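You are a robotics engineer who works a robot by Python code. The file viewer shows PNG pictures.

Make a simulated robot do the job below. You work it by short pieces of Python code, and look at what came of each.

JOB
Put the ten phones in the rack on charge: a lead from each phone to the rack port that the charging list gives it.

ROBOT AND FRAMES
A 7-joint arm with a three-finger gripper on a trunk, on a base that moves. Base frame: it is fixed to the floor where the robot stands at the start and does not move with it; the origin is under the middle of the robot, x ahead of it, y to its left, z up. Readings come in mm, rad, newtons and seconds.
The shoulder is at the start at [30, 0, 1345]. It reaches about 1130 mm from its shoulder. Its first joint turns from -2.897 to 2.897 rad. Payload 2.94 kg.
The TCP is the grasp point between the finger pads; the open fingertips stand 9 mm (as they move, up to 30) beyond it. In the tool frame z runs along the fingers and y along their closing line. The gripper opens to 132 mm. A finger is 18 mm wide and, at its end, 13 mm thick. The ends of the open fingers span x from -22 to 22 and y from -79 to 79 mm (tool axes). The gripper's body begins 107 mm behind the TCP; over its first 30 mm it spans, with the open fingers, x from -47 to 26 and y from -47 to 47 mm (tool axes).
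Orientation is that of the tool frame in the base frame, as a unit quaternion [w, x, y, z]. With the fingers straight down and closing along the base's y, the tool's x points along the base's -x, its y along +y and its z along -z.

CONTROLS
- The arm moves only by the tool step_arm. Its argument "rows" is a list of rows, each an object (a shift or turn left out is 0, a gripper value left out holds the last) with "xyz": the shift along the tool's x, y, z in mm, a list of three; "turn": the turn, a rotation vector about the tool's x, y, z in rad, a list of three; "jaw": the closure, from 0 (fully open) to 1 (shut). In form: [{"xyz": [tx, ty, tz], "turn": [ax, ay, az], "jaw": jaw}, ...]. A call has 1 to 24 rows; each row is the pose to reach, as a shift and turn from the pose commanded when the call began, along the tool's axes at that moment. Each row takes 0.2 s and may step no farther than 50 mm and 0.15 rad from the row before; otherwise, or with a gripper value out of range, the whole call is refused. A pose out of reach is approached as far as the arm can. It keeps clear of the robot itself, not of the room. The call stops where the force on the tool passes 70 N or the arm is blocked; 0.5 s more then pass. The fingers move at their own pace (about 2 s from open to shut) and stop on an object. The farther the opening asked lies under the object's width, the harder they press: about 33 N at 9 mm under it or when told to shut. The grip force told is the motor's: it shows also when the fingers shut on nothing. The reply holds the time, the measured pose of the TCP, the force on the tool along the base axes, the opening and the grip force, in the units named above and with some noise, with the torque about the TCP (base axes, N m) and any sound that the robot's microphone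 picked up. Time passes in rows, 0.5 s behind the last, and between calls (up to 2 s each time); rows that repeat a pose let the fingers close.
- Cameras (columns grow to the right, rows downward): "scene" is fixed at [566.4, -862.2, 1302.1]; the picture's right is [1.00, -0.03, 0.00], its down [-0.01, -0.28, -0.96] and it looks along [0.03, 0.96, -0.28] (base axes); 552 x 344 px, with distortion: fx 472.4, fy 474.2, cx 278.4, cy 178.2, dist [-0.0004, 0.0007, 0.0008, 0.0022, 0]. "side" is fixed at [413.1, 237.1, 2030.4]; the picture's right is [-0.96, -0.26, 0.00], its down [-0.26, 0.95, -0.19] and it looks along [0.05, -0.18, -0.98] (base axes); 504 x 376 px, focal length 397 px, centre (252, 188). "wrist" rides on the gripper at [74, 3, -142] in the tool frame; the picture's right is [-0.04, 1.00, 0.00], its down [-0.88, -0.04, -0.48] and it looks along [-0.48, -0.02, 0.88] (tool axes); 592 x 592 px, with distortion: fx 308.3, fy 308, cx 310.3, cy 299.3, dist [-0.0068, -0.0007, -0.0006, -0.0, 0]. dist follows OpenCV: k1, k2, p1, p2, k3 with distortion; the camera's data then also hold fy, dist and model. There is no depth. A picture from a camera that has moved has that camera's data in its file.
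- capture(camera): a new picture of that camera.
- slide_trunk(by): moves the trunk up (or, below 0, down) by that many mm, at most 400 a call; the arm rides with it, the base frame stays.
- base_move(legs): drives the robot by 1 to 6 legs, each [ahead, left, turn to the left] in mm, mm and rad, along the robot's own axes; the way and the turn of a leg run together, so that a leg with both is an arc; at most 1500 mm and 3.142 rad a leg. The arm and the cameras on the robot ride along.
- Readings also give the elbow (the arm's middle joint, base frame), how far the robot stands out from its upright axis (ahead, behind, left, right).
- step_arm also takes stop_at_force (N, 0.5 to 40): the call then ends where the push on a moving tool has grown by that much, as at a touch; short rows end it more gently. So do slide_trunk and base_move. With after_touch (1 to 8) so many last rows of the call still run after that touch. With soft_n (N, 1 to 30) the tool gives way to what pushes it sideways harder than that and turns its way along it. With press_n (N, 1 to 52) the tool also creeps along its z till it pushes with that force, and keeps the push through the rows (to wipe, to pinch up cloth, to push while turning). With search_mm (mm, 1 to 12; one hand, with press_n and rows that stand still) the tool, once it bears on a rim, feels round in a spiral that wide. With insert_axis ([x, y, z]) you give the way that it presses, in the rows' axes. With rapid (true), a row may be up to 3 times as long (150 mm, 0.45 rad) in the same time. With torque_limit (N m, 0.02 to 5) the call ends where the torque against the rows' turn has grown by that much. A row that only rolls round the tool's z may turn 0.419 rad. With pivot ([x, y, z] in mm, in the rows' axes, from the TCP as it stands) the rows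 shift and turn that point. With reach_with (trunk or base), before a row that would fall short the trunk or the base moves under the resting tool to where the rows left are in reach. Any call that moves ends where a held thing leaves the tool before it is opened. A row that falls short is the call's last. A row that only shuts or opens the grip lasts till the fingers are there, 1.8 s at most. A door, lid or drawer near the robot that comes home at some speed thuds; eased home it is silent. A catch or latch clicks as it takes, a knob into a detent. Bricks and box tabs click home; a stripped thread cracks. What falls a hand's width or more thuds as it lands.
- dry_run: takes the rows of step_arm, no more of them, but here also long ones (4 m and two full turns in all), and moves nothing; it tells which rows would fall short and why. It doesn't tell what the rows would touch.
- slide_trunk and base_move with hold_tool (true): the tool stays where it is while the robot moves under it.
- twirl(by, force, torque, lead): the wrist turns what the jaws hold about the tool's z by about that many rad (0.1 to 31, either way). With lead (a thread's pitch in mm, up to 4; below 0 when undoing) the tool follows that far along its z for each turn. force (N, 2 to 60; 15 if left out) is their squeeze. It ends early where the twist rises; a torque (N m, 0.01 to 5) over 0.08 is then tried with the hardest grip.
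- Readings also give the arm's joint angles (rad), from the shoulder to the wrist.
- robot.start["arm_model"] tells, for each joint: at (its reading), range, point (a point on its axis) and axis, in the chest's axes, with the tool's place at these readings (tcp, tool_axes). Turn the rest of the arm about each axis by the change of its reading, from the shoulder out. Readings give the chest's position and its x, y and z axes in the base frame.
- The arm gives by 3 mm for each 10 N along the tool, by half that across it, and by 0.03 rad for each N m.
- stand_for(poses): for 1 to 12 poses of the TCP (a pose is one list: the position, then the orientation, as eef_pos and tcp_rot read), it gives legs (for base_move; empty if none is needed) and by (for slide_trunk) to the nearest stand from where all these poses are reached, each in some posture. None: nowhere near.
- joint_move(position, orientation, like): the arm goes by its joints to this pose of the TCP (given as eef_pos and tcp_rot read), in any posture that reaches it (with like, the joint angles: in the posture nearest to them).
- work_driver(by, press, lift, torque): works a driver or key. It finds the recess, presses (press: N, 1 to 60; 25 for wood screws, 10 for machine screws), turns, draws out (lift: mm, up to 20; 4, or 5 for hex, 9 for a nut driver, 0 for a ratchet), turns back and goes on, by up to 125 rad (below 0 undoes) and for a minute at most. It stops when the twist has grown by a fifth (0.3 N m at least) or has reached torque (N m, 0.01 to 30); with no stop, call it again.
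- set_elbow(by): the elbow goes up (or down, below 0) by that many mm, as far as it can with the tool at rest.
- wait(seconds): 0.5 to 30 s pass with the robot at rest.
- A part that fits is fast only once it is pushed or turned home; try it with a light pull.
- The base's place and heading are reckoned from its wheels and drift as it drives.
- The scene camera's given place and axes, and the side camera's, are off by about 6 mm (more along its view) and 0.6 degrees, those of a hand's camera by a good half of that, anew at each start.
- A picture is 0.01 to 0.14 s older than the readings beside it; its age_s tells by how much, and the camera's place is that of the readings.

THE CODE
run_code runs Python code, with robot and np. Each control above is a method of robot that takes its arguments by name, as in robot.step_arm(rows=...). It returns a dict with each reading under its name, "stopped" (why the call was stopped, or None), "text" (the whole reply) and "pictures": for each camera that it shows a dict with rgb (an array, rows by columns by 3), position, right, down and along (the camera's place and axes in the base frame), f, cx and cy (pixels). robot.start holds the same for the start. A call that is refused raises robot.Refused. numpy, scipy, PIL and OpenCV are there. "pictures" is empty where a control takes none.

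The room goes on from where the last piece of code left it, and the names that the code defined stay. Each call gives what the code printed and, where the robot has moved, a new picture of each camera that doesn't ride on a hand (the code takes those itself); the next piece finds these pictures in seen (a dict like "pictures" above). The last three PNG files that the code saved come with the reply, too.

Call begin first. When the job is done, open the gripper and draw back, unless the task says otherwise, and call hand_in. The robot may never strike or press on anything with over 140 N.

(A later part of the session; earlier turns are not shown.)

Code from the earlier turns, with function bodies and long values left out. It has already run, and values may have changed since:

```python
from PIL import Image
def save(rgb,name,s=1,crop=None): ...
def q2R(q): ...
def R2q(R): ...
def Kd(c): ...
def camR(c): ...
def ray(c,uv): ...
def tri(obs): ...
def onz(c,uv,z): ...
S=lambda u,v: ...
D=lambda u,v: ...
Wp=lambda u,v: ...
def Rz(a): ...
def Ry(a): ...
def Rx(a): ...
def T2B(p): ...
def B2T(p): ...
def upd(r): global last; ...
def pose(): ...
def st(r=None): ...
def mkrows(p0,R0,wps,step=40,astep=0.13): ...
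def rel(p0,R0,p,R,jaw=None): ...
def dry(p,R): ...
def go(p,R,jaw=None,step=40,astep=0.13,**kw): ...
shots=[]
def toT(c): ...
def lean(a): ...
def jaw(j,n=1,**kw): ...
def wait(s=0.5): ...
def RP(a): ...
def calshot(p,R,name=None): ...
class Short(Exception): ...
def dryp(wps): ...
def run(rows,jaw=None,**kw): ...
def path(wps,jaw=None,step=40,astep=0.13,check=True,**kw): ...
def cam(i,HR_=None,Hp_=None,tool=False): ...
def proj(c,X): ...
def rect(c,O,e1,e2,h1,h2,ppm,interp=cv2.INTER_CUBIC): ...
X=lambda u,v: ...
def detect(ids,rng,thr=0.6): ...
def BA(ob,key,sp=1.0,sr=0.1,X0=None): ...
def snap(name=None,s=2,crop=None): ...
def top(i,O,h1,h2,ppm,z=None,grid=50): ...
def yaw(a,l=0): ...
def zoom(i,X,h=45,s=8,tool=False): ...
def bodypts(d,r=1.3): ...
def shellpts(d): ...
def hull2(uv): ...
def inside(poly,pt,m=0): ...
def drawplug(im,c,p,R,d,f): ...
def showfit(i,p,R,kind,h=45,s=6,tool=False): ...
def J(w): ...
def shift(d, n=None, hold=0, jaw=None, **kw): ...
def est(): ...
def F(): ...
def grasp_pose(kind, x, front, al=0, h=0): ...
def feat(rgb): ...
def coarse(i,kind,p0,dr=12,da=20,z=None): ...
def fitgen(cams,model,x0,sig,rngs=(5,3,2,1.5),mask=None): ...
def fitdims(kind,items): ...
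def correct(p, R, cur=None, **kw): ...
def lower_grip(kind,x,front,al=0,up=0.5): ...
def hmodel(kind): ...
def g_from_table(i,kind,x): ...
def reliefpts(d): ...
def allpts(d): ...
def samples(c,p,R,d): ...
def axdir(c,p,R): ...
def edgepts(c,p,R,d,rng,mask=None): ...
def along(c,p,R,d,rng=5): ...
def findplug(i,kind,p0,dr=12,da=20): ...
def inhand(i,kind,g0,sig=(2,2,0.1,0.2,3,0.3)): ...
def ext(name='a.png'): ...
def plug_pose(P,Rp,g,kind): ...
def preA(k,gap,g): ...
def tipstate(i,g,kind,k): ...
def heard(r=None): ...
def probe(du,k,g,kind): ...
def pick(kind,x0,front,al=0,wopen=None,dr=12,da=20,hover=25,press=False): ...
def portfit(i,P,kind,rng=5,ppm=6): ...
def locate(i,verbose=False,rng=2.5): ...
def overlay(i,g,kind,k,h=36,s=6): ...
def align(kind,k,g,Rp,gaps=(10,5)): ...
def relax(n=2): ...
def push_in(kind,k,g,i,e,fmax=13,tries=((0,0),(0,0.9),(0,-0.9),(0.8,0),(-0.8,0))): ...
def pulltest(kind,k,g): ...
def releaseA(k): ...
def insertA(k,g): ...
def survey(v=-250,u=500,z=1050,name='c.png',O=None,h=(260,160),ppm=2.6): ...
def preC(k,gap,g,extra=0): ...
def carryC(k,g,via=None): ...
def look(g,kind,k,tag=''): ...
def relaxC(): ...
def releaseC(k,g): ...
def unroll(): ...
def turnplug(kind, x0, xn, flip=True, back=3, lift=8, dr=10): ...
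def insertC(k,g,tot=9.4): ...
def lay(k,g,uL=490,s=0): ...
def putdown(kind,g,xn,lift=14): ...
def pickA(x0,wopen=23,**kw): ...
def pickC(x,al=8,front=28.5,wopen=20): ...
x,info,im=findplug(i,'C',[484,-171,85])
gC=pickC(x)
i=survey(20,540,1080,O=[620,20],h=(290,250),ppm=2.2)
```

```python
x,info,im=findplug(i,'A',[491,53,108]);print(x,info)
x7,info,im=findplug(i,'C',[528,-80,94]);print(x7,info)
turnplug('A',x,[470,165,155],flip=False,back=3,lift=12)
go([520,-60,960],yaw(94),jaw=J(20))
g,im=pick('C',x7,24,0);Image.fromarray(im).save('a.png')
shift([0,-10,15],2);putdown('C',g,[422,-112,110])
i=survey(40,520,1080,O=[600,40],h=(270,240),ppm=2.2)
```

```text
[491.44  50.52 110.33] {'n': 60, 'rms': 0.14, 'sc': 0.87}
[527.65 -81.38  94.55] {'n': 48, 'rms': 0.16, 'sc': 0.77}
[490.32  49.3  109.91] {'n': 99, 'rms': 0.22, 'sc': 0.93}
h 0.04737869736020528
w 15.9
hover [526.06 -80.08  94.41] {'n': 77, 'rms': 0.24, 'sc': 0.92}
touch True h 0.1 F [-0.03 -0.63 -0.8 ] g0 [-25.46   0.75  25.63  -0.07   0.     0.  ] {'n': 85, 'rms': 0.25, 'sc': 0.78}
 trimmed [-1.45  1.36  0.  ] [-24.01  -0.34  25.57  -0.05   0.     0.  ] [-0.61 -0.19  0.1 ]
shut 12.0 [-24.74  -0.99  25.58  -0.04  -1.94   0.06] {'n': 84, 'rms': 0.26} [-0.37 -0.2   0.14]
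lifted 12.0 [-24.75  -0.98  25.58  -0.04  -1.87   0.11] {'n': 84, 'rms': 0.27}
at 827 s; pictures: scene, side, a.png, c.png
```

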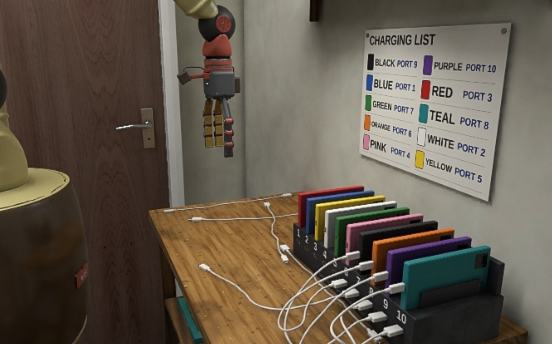

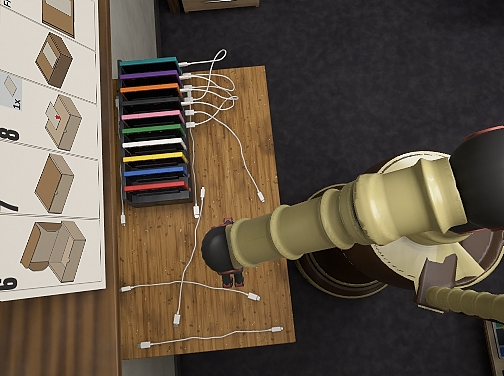

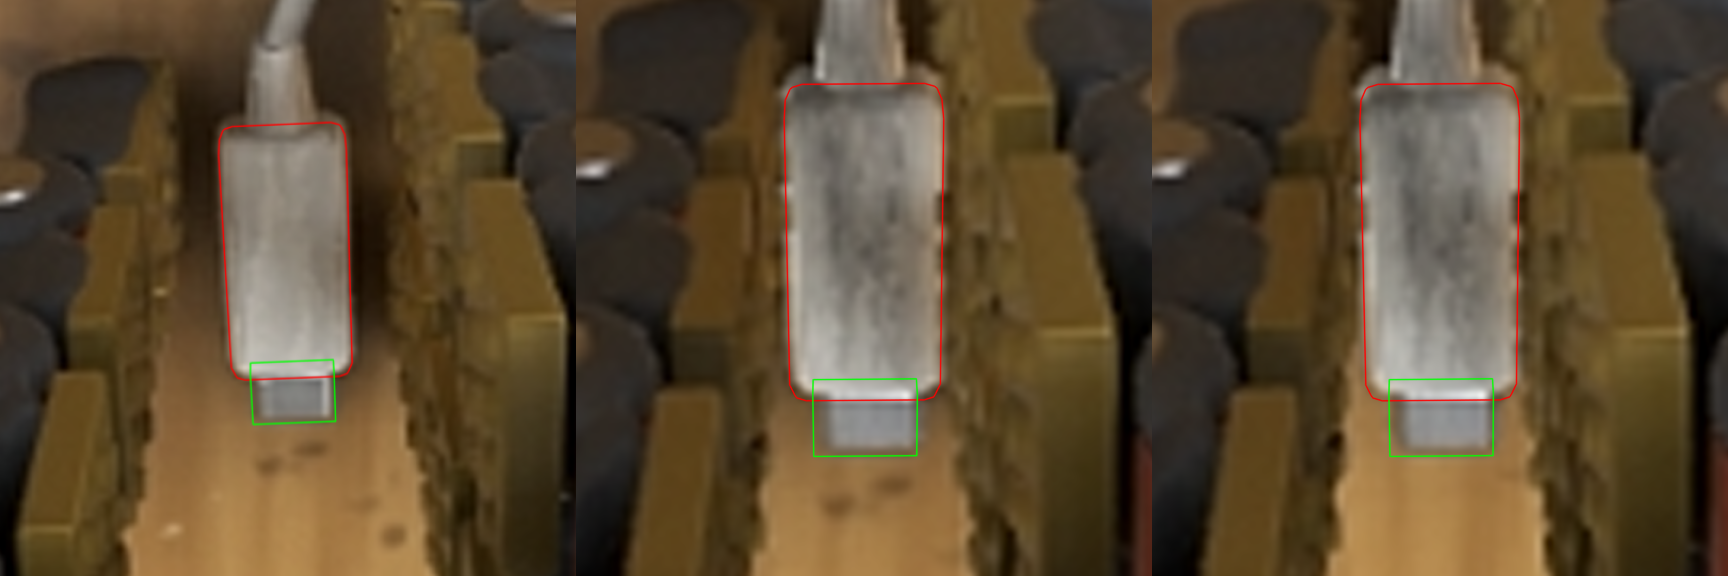

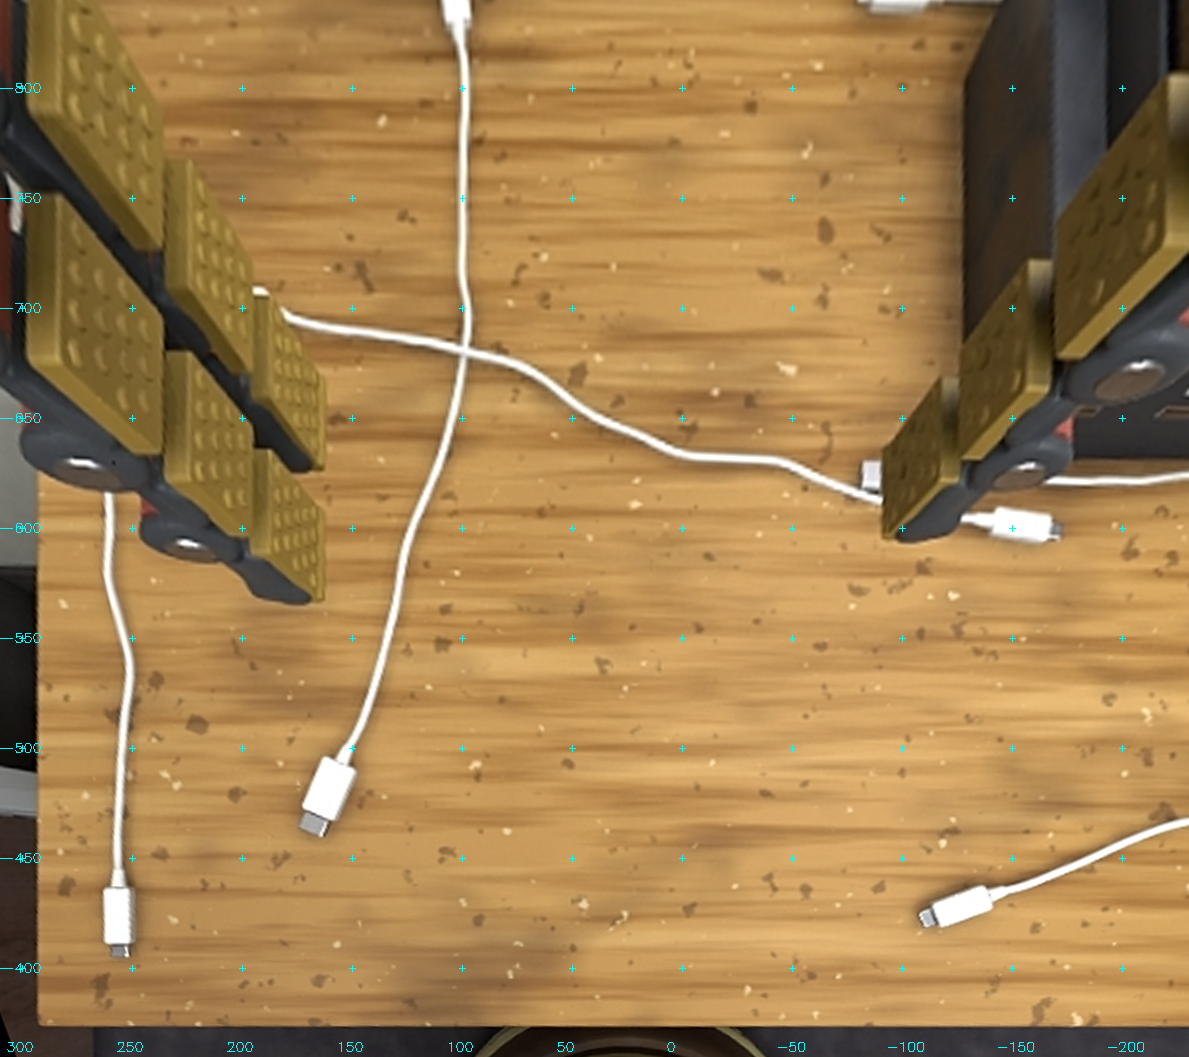

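```python
go([640,170,990],yaw(60),jaw=J(23))
gA=pickA([705,215,70])
path([([660,150,960],yaw(75)),([560,50,1080],yaw(85)),([540,0,1272],yaw(90))],step=12,astep=0.08);wait(1)
go([520,0,1272],yaw(0),step=12,astep=0.1);go([505,0,1270],yaw(-90),step=12,astep=0.1)
lay(5,gA,uL=505,s=35);wait(.5);i=snap('c.png',1.5);ext('b.png');g2=inhand(i,'A',gA)[0];print(g2,gA)
```

```text
hover [705.49 214.53  76.83] {'n': 91, 'rms': 0.3, 'sc': 0.92}
touch True h -0.3 F [-0.73  0.6   1.2 ] g0 [-25.67   0.49  24.57  -0.07   0.     0.  ] {'n': 104, 'rms': 0.26, 'sc': 0.9}
shut 15.9 [-25.99  -0.78  24.54  -0.16  -1.3    0.07] {'n': 104, 'rms': 0.3} [0.07 0.07 0.39]
lifted 15.9 [-25.97  -0.81  24.52  -0.26  -1.4    0.13] {'n': 104, 'rms': 0.31}
[-26.14  -0.64  24.82  -0.41  -1.11   0.22] [-25.97  -0.81  24.77  -0.26  -1.4    0.13]
at 872 s; pictures: scene, side, a.png, c.png, b.png
```

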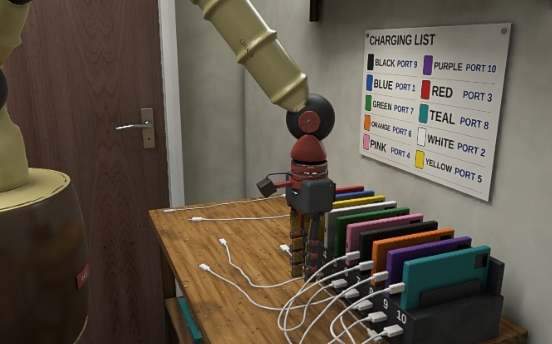

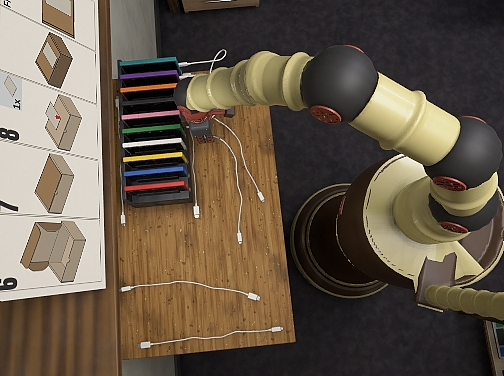

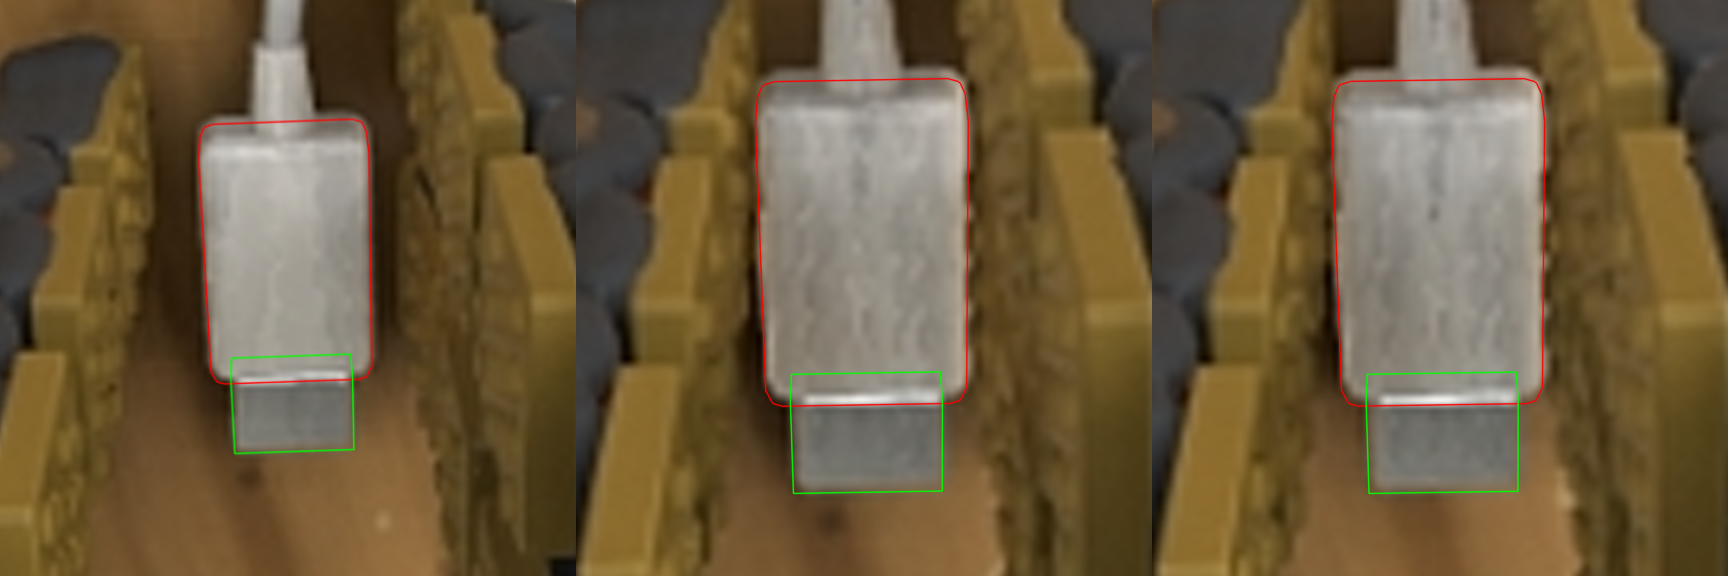

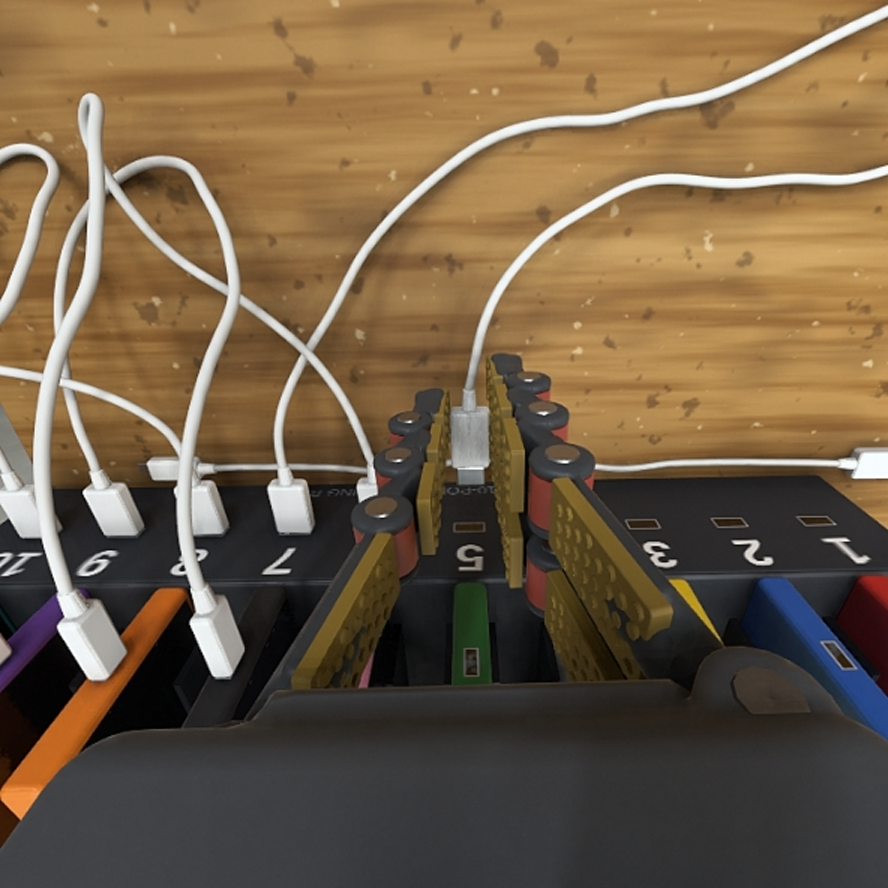

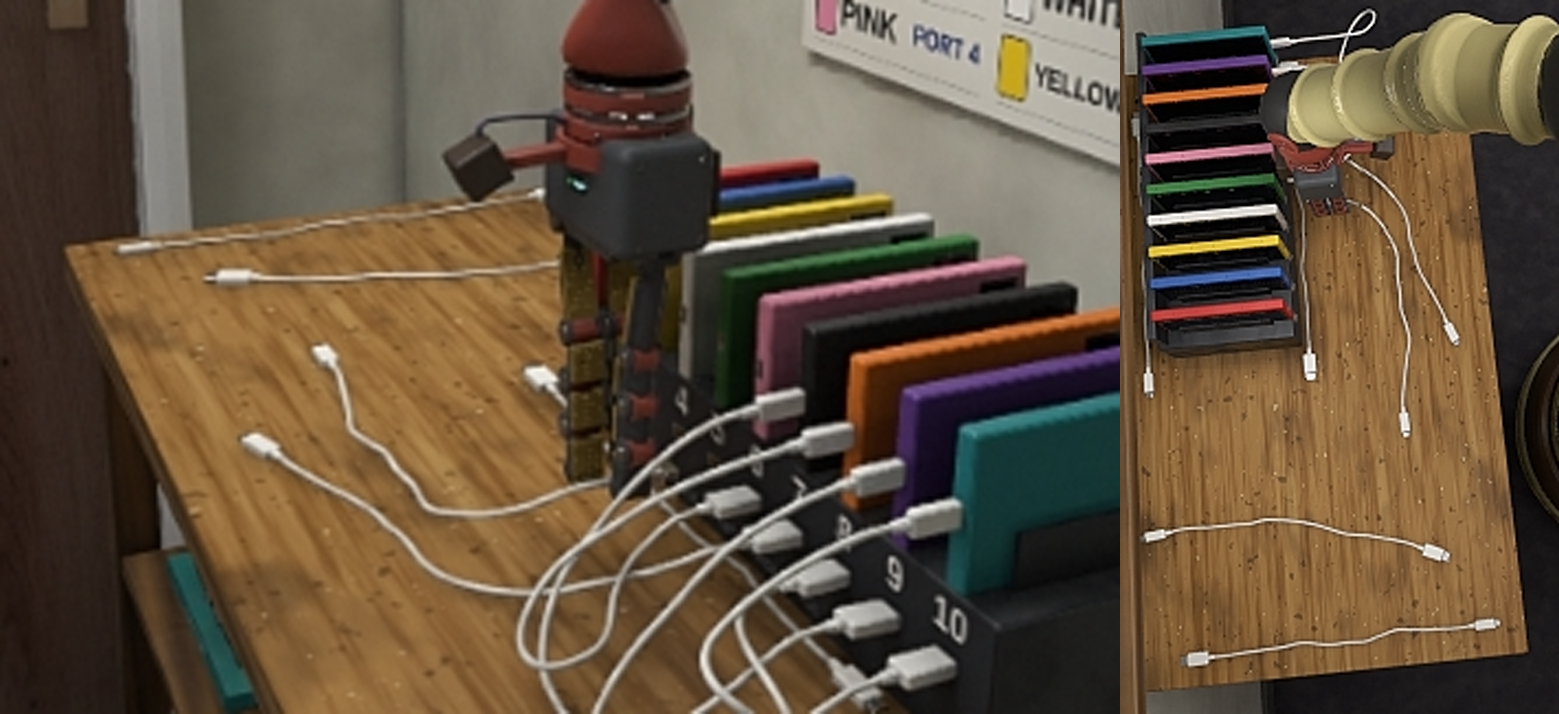

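```python
gA=np.array([-25.7,-0.7,24.8,-0.2,-1.1,0])
i=insertA(5,gA);save(shots[i]['rgb'],'b.png',3,(200,160,420,380))
go([560,-150,1040],yaw(-40));go([610,-80,1000],yaw(-90))
turnplug('A',[624,-89,90],[612,10,92],flip=True,back=2,lift=10)
i=survey(-40,540,1040,O=[560,-60],h=(200,140),ppm=3)
```

```text
start tip [-25.18   1.11   1.01] ang [ 0.03 -0.05  0.11] F [-0.   -0.22 -0.15] M [ 0.    0.   -0.03] A1A2A3A5C2 [] 
gap10 tip [-10.2   -0.38   0.83] ang [-0.01 -0.03  0.05] F [-0.53  0.85 -0.3 ] M [ 0.02  0.03 -0.02] A1A2A3C2C3C5 [] 
gap5 tip [-4.95  0.63  0.18] ang [-0.01 -0.02  0.08] F [-0.47 -0.67  0.5 ] M [ 0.01 -0.   -0.02] A1A2A3A5C3C5 [] 
trim tip [-3.54  0.44  0.55] ang [ 0.03 -0.08  0.07] F [ 0.43 -0.24 -0.16] M [0.02 0.   0.  ] A1A2A3C3C5 [] 
touch tip [3.79 0.21 0.17] ang [-0.02  0.02  0.07] F [-1.62 -1.41 -1.8 ] M [-0.04  0.1  -0.07] A1A2A3C3C5 [] STOP
push tip [8.37 0.31 0.09] ang [0.1  0.39 0.01] F [-7.87 -0.39  1.2 ] M [ 0.    0.17 -0.04] A1A2A3C3C5 ['heard: snap'] 
pull tip [8.5  0.3  0.18] ang [ 0.05 -0.16  0.14] F [ 2.03  1.88 -1.82] M [ 0.07 -0.05  0.06] A2A3C3C5 [] 
[623.86 -92.82  88.9 ] {'n': 89, 'rms': 0.31, 'sc': 0.91}
h -0.3712595961608933
w 16.2
at 917 s; pictures: scene, side, a.png, b.png, c.png
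```

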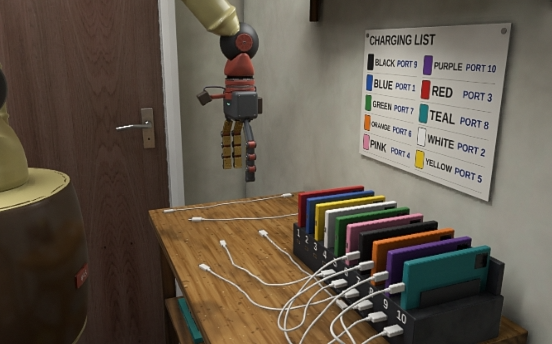

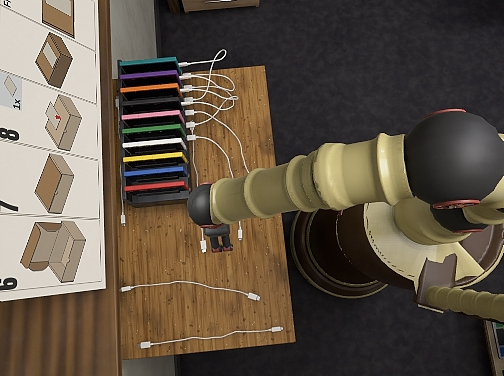

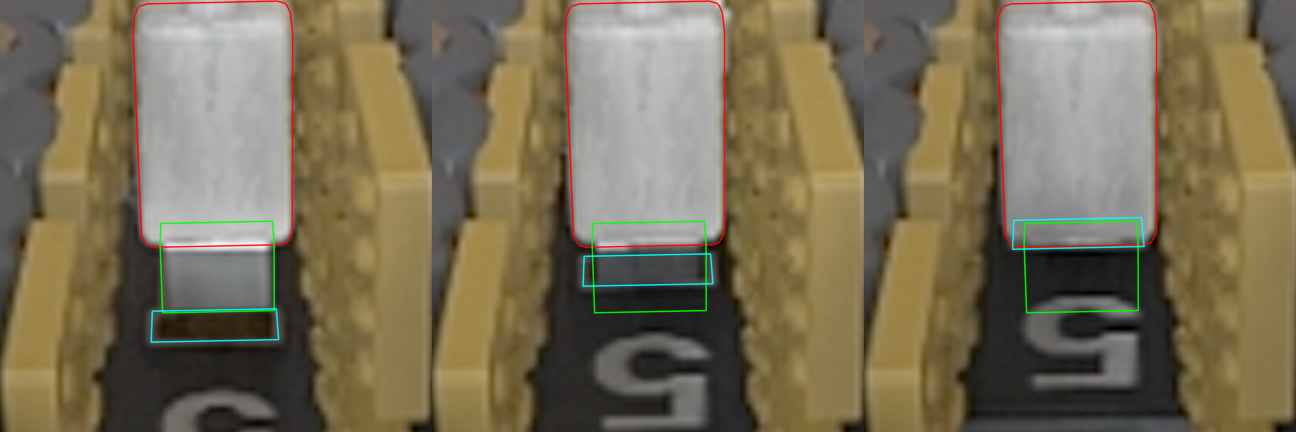

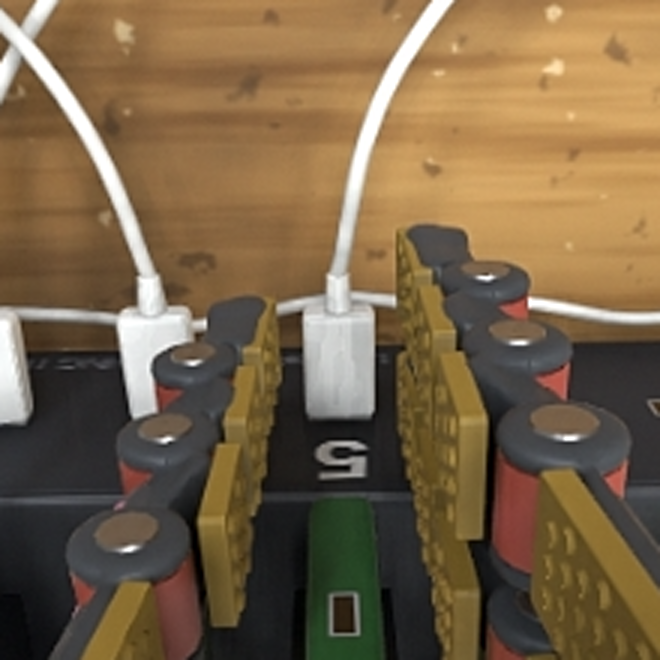

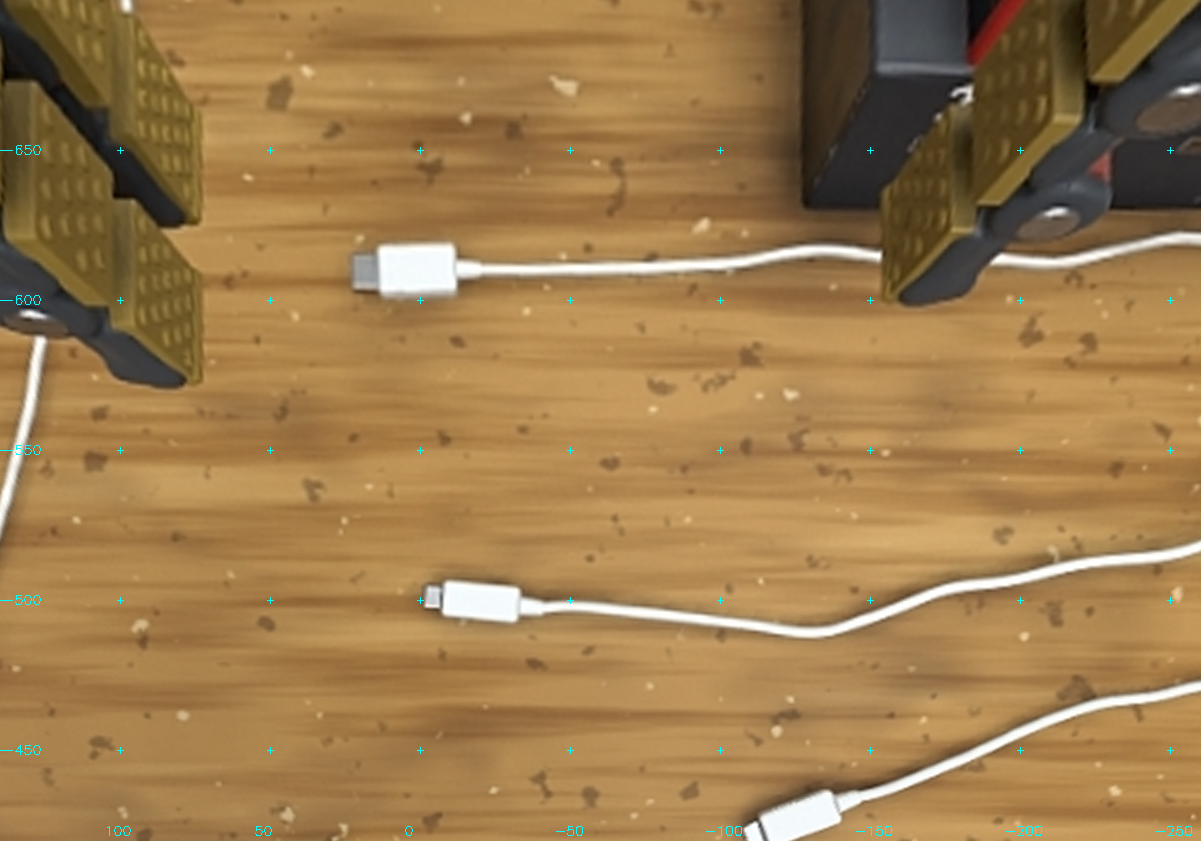

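```python
gA=pickA([610,13,91])
path([([605,40,915],yaw(90)),([595,150,950],yaw(90)),([560,110,1100],yaw(90)),([545,40,1272],yaw(90))],step=12,astep=0.08);wait(1)
go([530,30,1272],yaw(0),step=12,astep=0.1);go([555,35,1270],yaw(-90),step=12,astep=0.1)
lay(4,gA,uL=558,s=50);wait(.5);i=snap('c.png',1.5);ext('b.png');g2=inhand(i,'A',gA)[0];print(g2,gA)
```

```text
hover [609.73  14.98  91.91] {'n': 88, 'rms': 0.27, 'sc': 0.92}
touch True h 0.5 F [-0.55  0.53  0.3 ] g0 [-26.12  -0.2   25.57   0.43   0.     0.  ] {'n': 104, 'rms': 0.29, 'sc': 0.91}
shut 15.8 [-26.2   -0.71  25.52   0.34  -0.95   0.03] {'n': 104, 'rms': 0.31} [ 0.05 -0.26  0.18]
lifted 15.8 [-26.24  -0.69  25.48   0.25  -0.86   0.05] {'n': 104, 'rms': 0.33}
[-26.24  -0.69  25.15   0.09  -1.07   0.04] [-26.24  -0.69  25.09   0.25  -0.86   0.05]
at 963 s; pictures: scene, side, a.png, c.png, b.png
```

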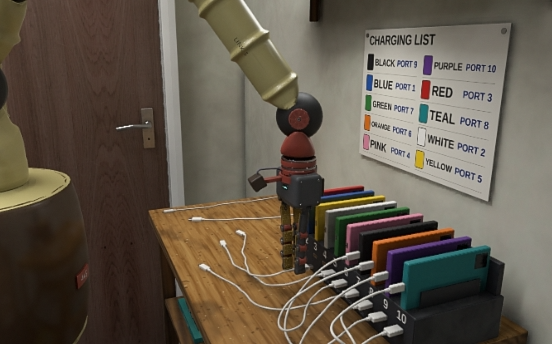

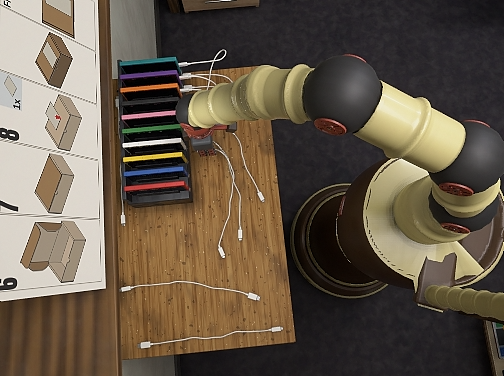

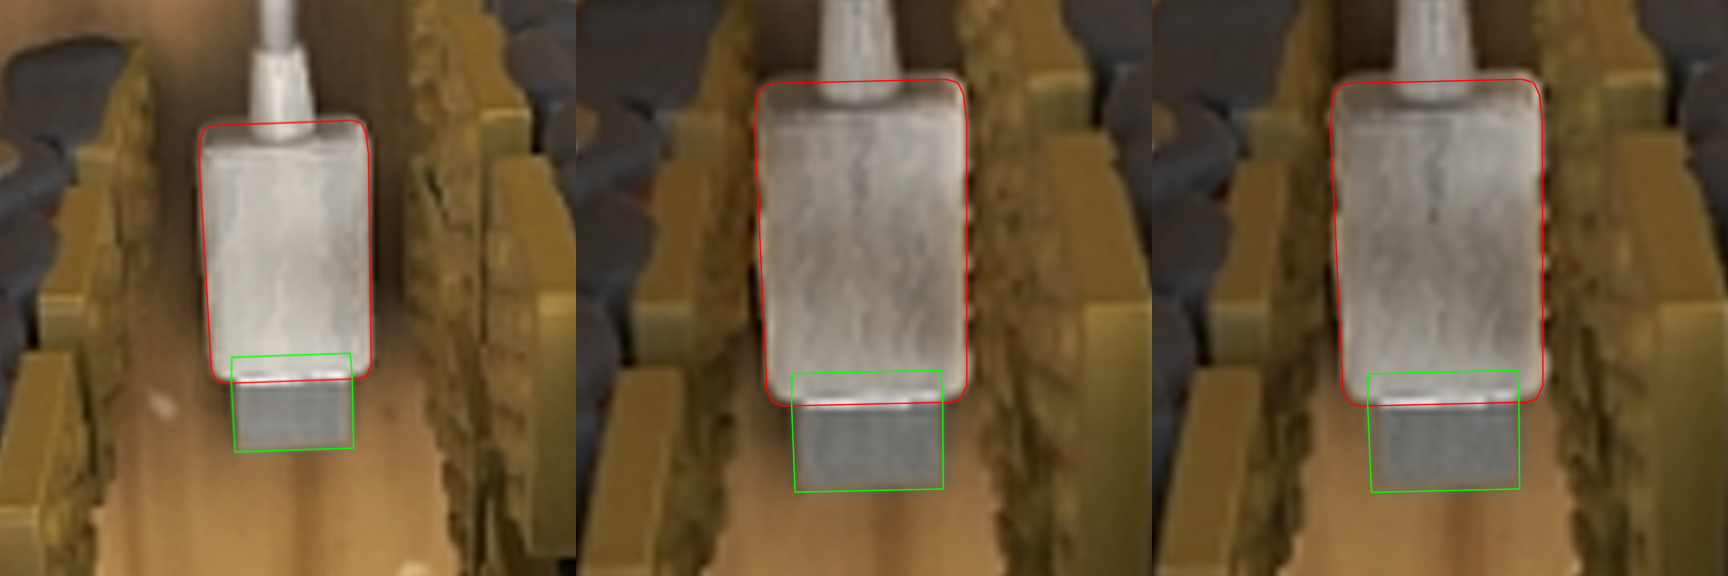

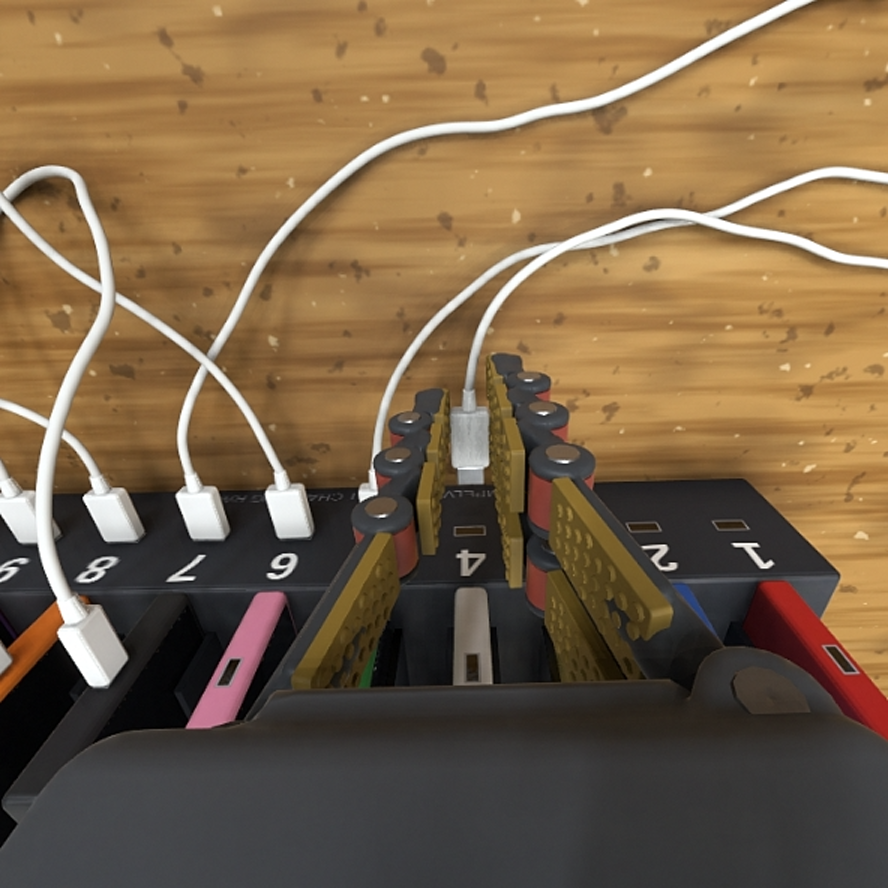

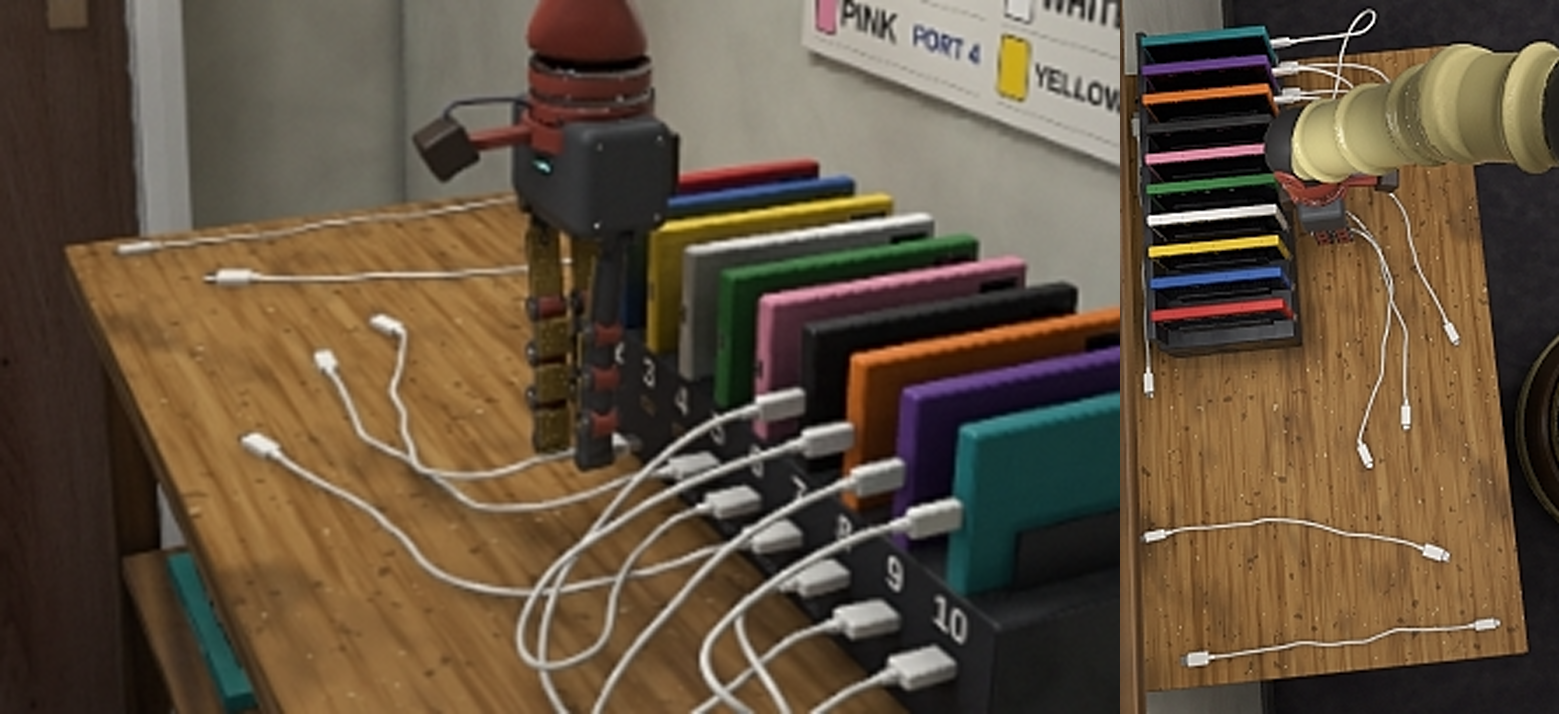

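```python
gA=np.array([-25.9,-0.7,25.0,0.1,-0.9,0])
i=insertA(4,gA);save(shots[i]['rgb'],'b.png',3,(200,160,420,380))
i=survey(-20,510,1020,O=[510,-40],h=(170,130),ppm=3.4)
```

```text
start tip [-26.49   1.05  -0.16] ang [ 0.07  0.2  -0.04] F [ 0.25 -0.04 -0.1 ] M [-0.01  0.01  0.01] A1A2A4C1C4C6 [] 
gap10 tip [-9.96  0.75  1.37] ang [ 0.38 -0.33  0.43] F [-0.02  0.22  0.1 ] M [-0.02 -0.    0.  ] A1A2C1C2C4C6 [] 
gap5 tip [-4.62  0.14 -0.25] ang [-0.11 -0.14 -0.03] F [-0.03  0.76  0.6 ] M [-0.02  0.01  0.05] A1A2C2C4C6 [] 
trim tip [-4.33  0.18  0.38] ang [-0.08 -0.14 -0.01] F [-0.2   0.09 -0.24] M [ 0.02 -0.02  0.02] A1A2C2C4C6 [] 
touch tip [ 2.99 -0.14  0.07] ang [ 0.01  0.31 -0.01] F [-0.01 -0.32 -0.8 ] M [-0.01  0.   -0.03] A1A2C2C4C6 [] STOP
push tip [ 8.23 -0.24  0.13] ang [-0.01  0.53 -0.38] F [-7.09  1.34  2.3 ] M [0.04 0.1  0.06] A1A2C2C4C6 ['heard: snap'] 
pull tip [ 8.24 -0.21  0.18] ang [-0.14  0.04 -0.43] F [ 2.52  0.43 -1.4 ] M [ 0.01 -0.04  0.01] A1A2C2C4C6 []
at 986 s; pictures: scene, side, a.png, b.png, c.png
```

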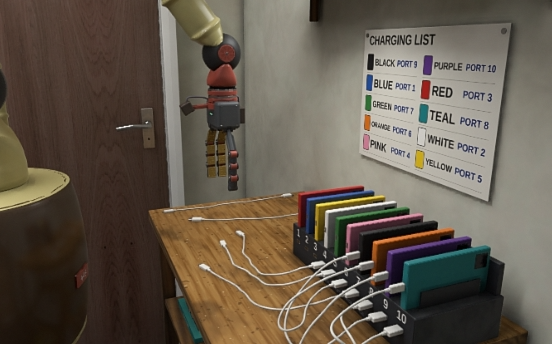

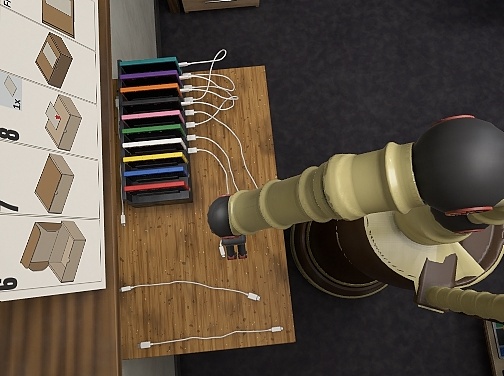

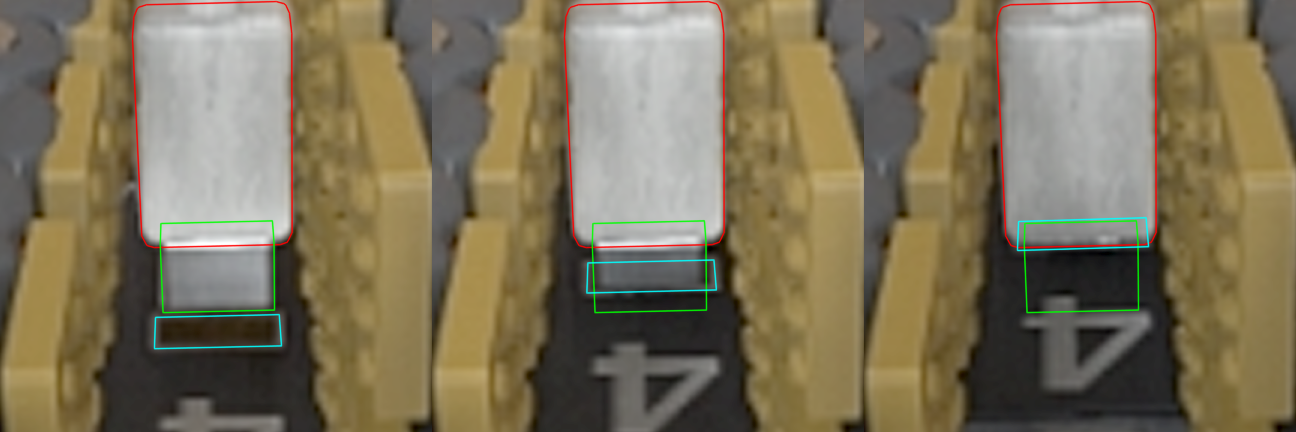

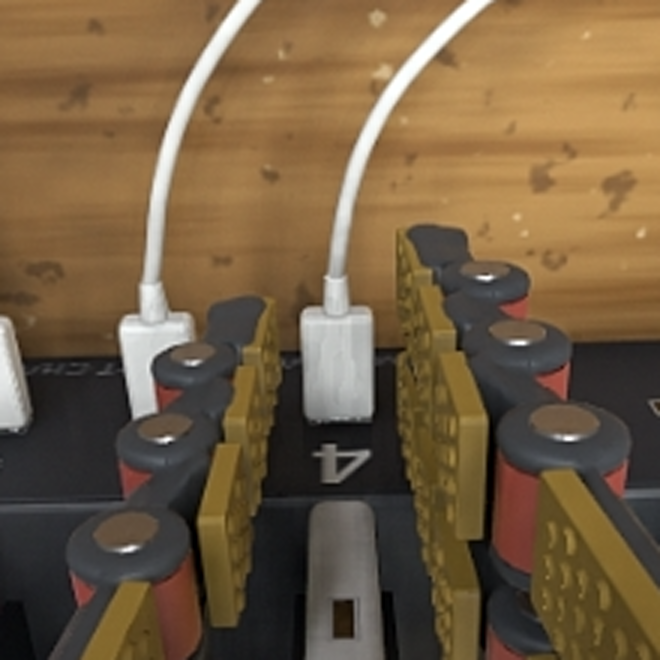

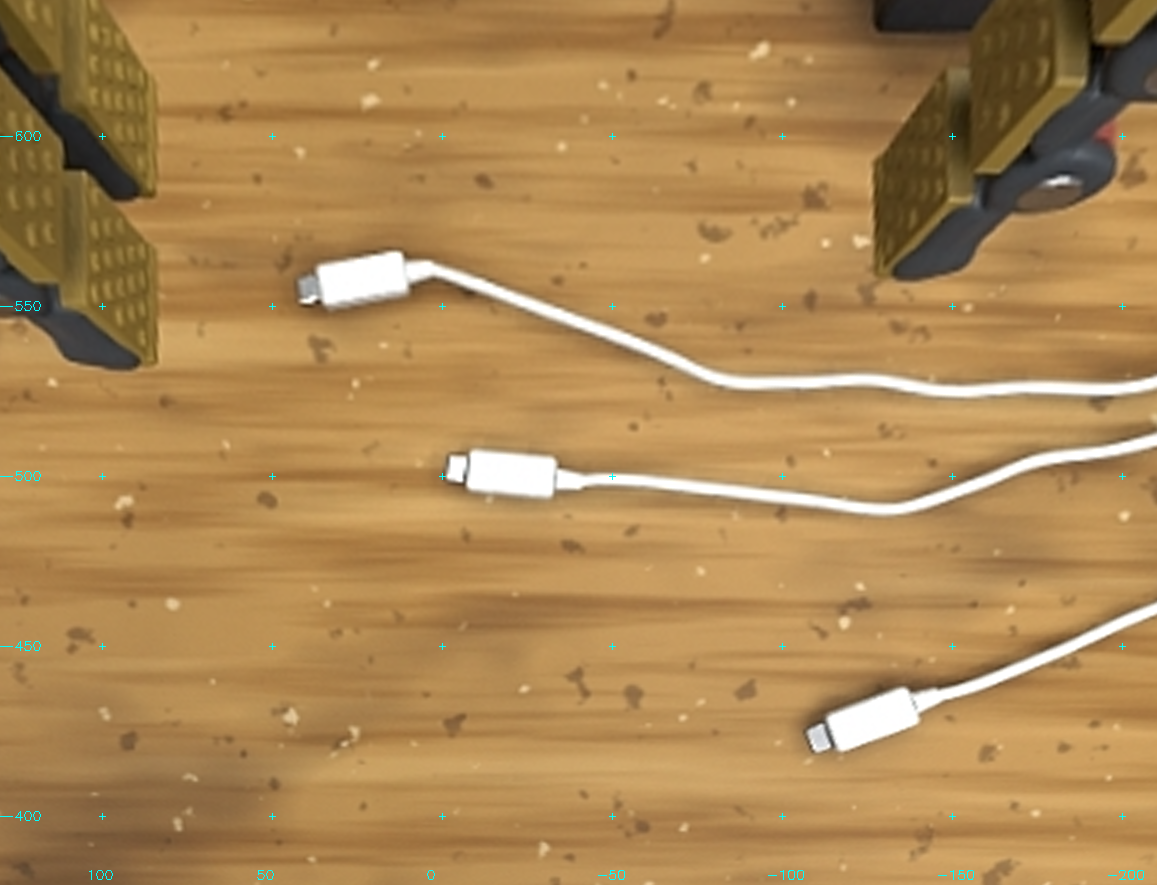

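```python
x,info,im=findplug(i,'C',[555.5,36,99.5]);print(x,info)
turnplug('C',x,[570,35,74],flip=False,back=3,lift=6)
i=snap();x,info,im=findplug(i,'C',[570,35,74]);print(x,info)
gC=pickC(x);print(gC)
carryC(6,gC);wait(.5);st();i=snap('c.png',1.5);ext('b.png')
```

```text
[555.82  35.77 100.56] {'n': 53, 'rms': 0.23, 'sc': 0.79}
[554.63  36.5   99.79] {'n': 84, 'rms': 0.2, 'sc': 0.91}
h -1.049109546942713
w 12.2
[569.5   34.67  74.52] {'n': 83, 'rms': 0.11, 'sc': 0.92}
hover [569.97  34.69  74.88] {'n': 70, 'rms': 0.18, 'sc': 0.86}
touch True h -0.3 F [-0.13 -0.06  0.4 ] g0 [-28.57   0.94  32.13   7.75   0.     0.  ] {'n': 82, 'rms': 0.19, 'sc': 0.76}
 trimmed [-1.41  0.68  0.  ] [-28.61  -0.57  32.56   7.77   0.     0.  ] [ 0.39 -1.22  0.5 ]
shut 12.3 [-28.76  -0.84  32.56   7.68  -1.39   0.03] {'n': 81, 'rms': 0.37} [ 0.04 -0.2   0.07]
lifted 12.3 [-28.76  -0.7   32.56   7.56  -0.03   0.09] {'n': 82, 'rms': 0.35}
[-28.51  -0.6   32.56   7.71   0.     0.  ]
t 1027.9 p [ 558.41 -328.98  963.7 ] z [ 0.17 -0.99  0.  ] x [-0.99 -0.17  0.  ] F [ 0.72  0.47 -0.6 ] w 12.3 gf 33.0 stop None q [-0.26  0.44  1.37  0.97 -1.84  1.48  1.24]
at 1028 s; pictures: scene, side, a.png, c.png, b.png
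```

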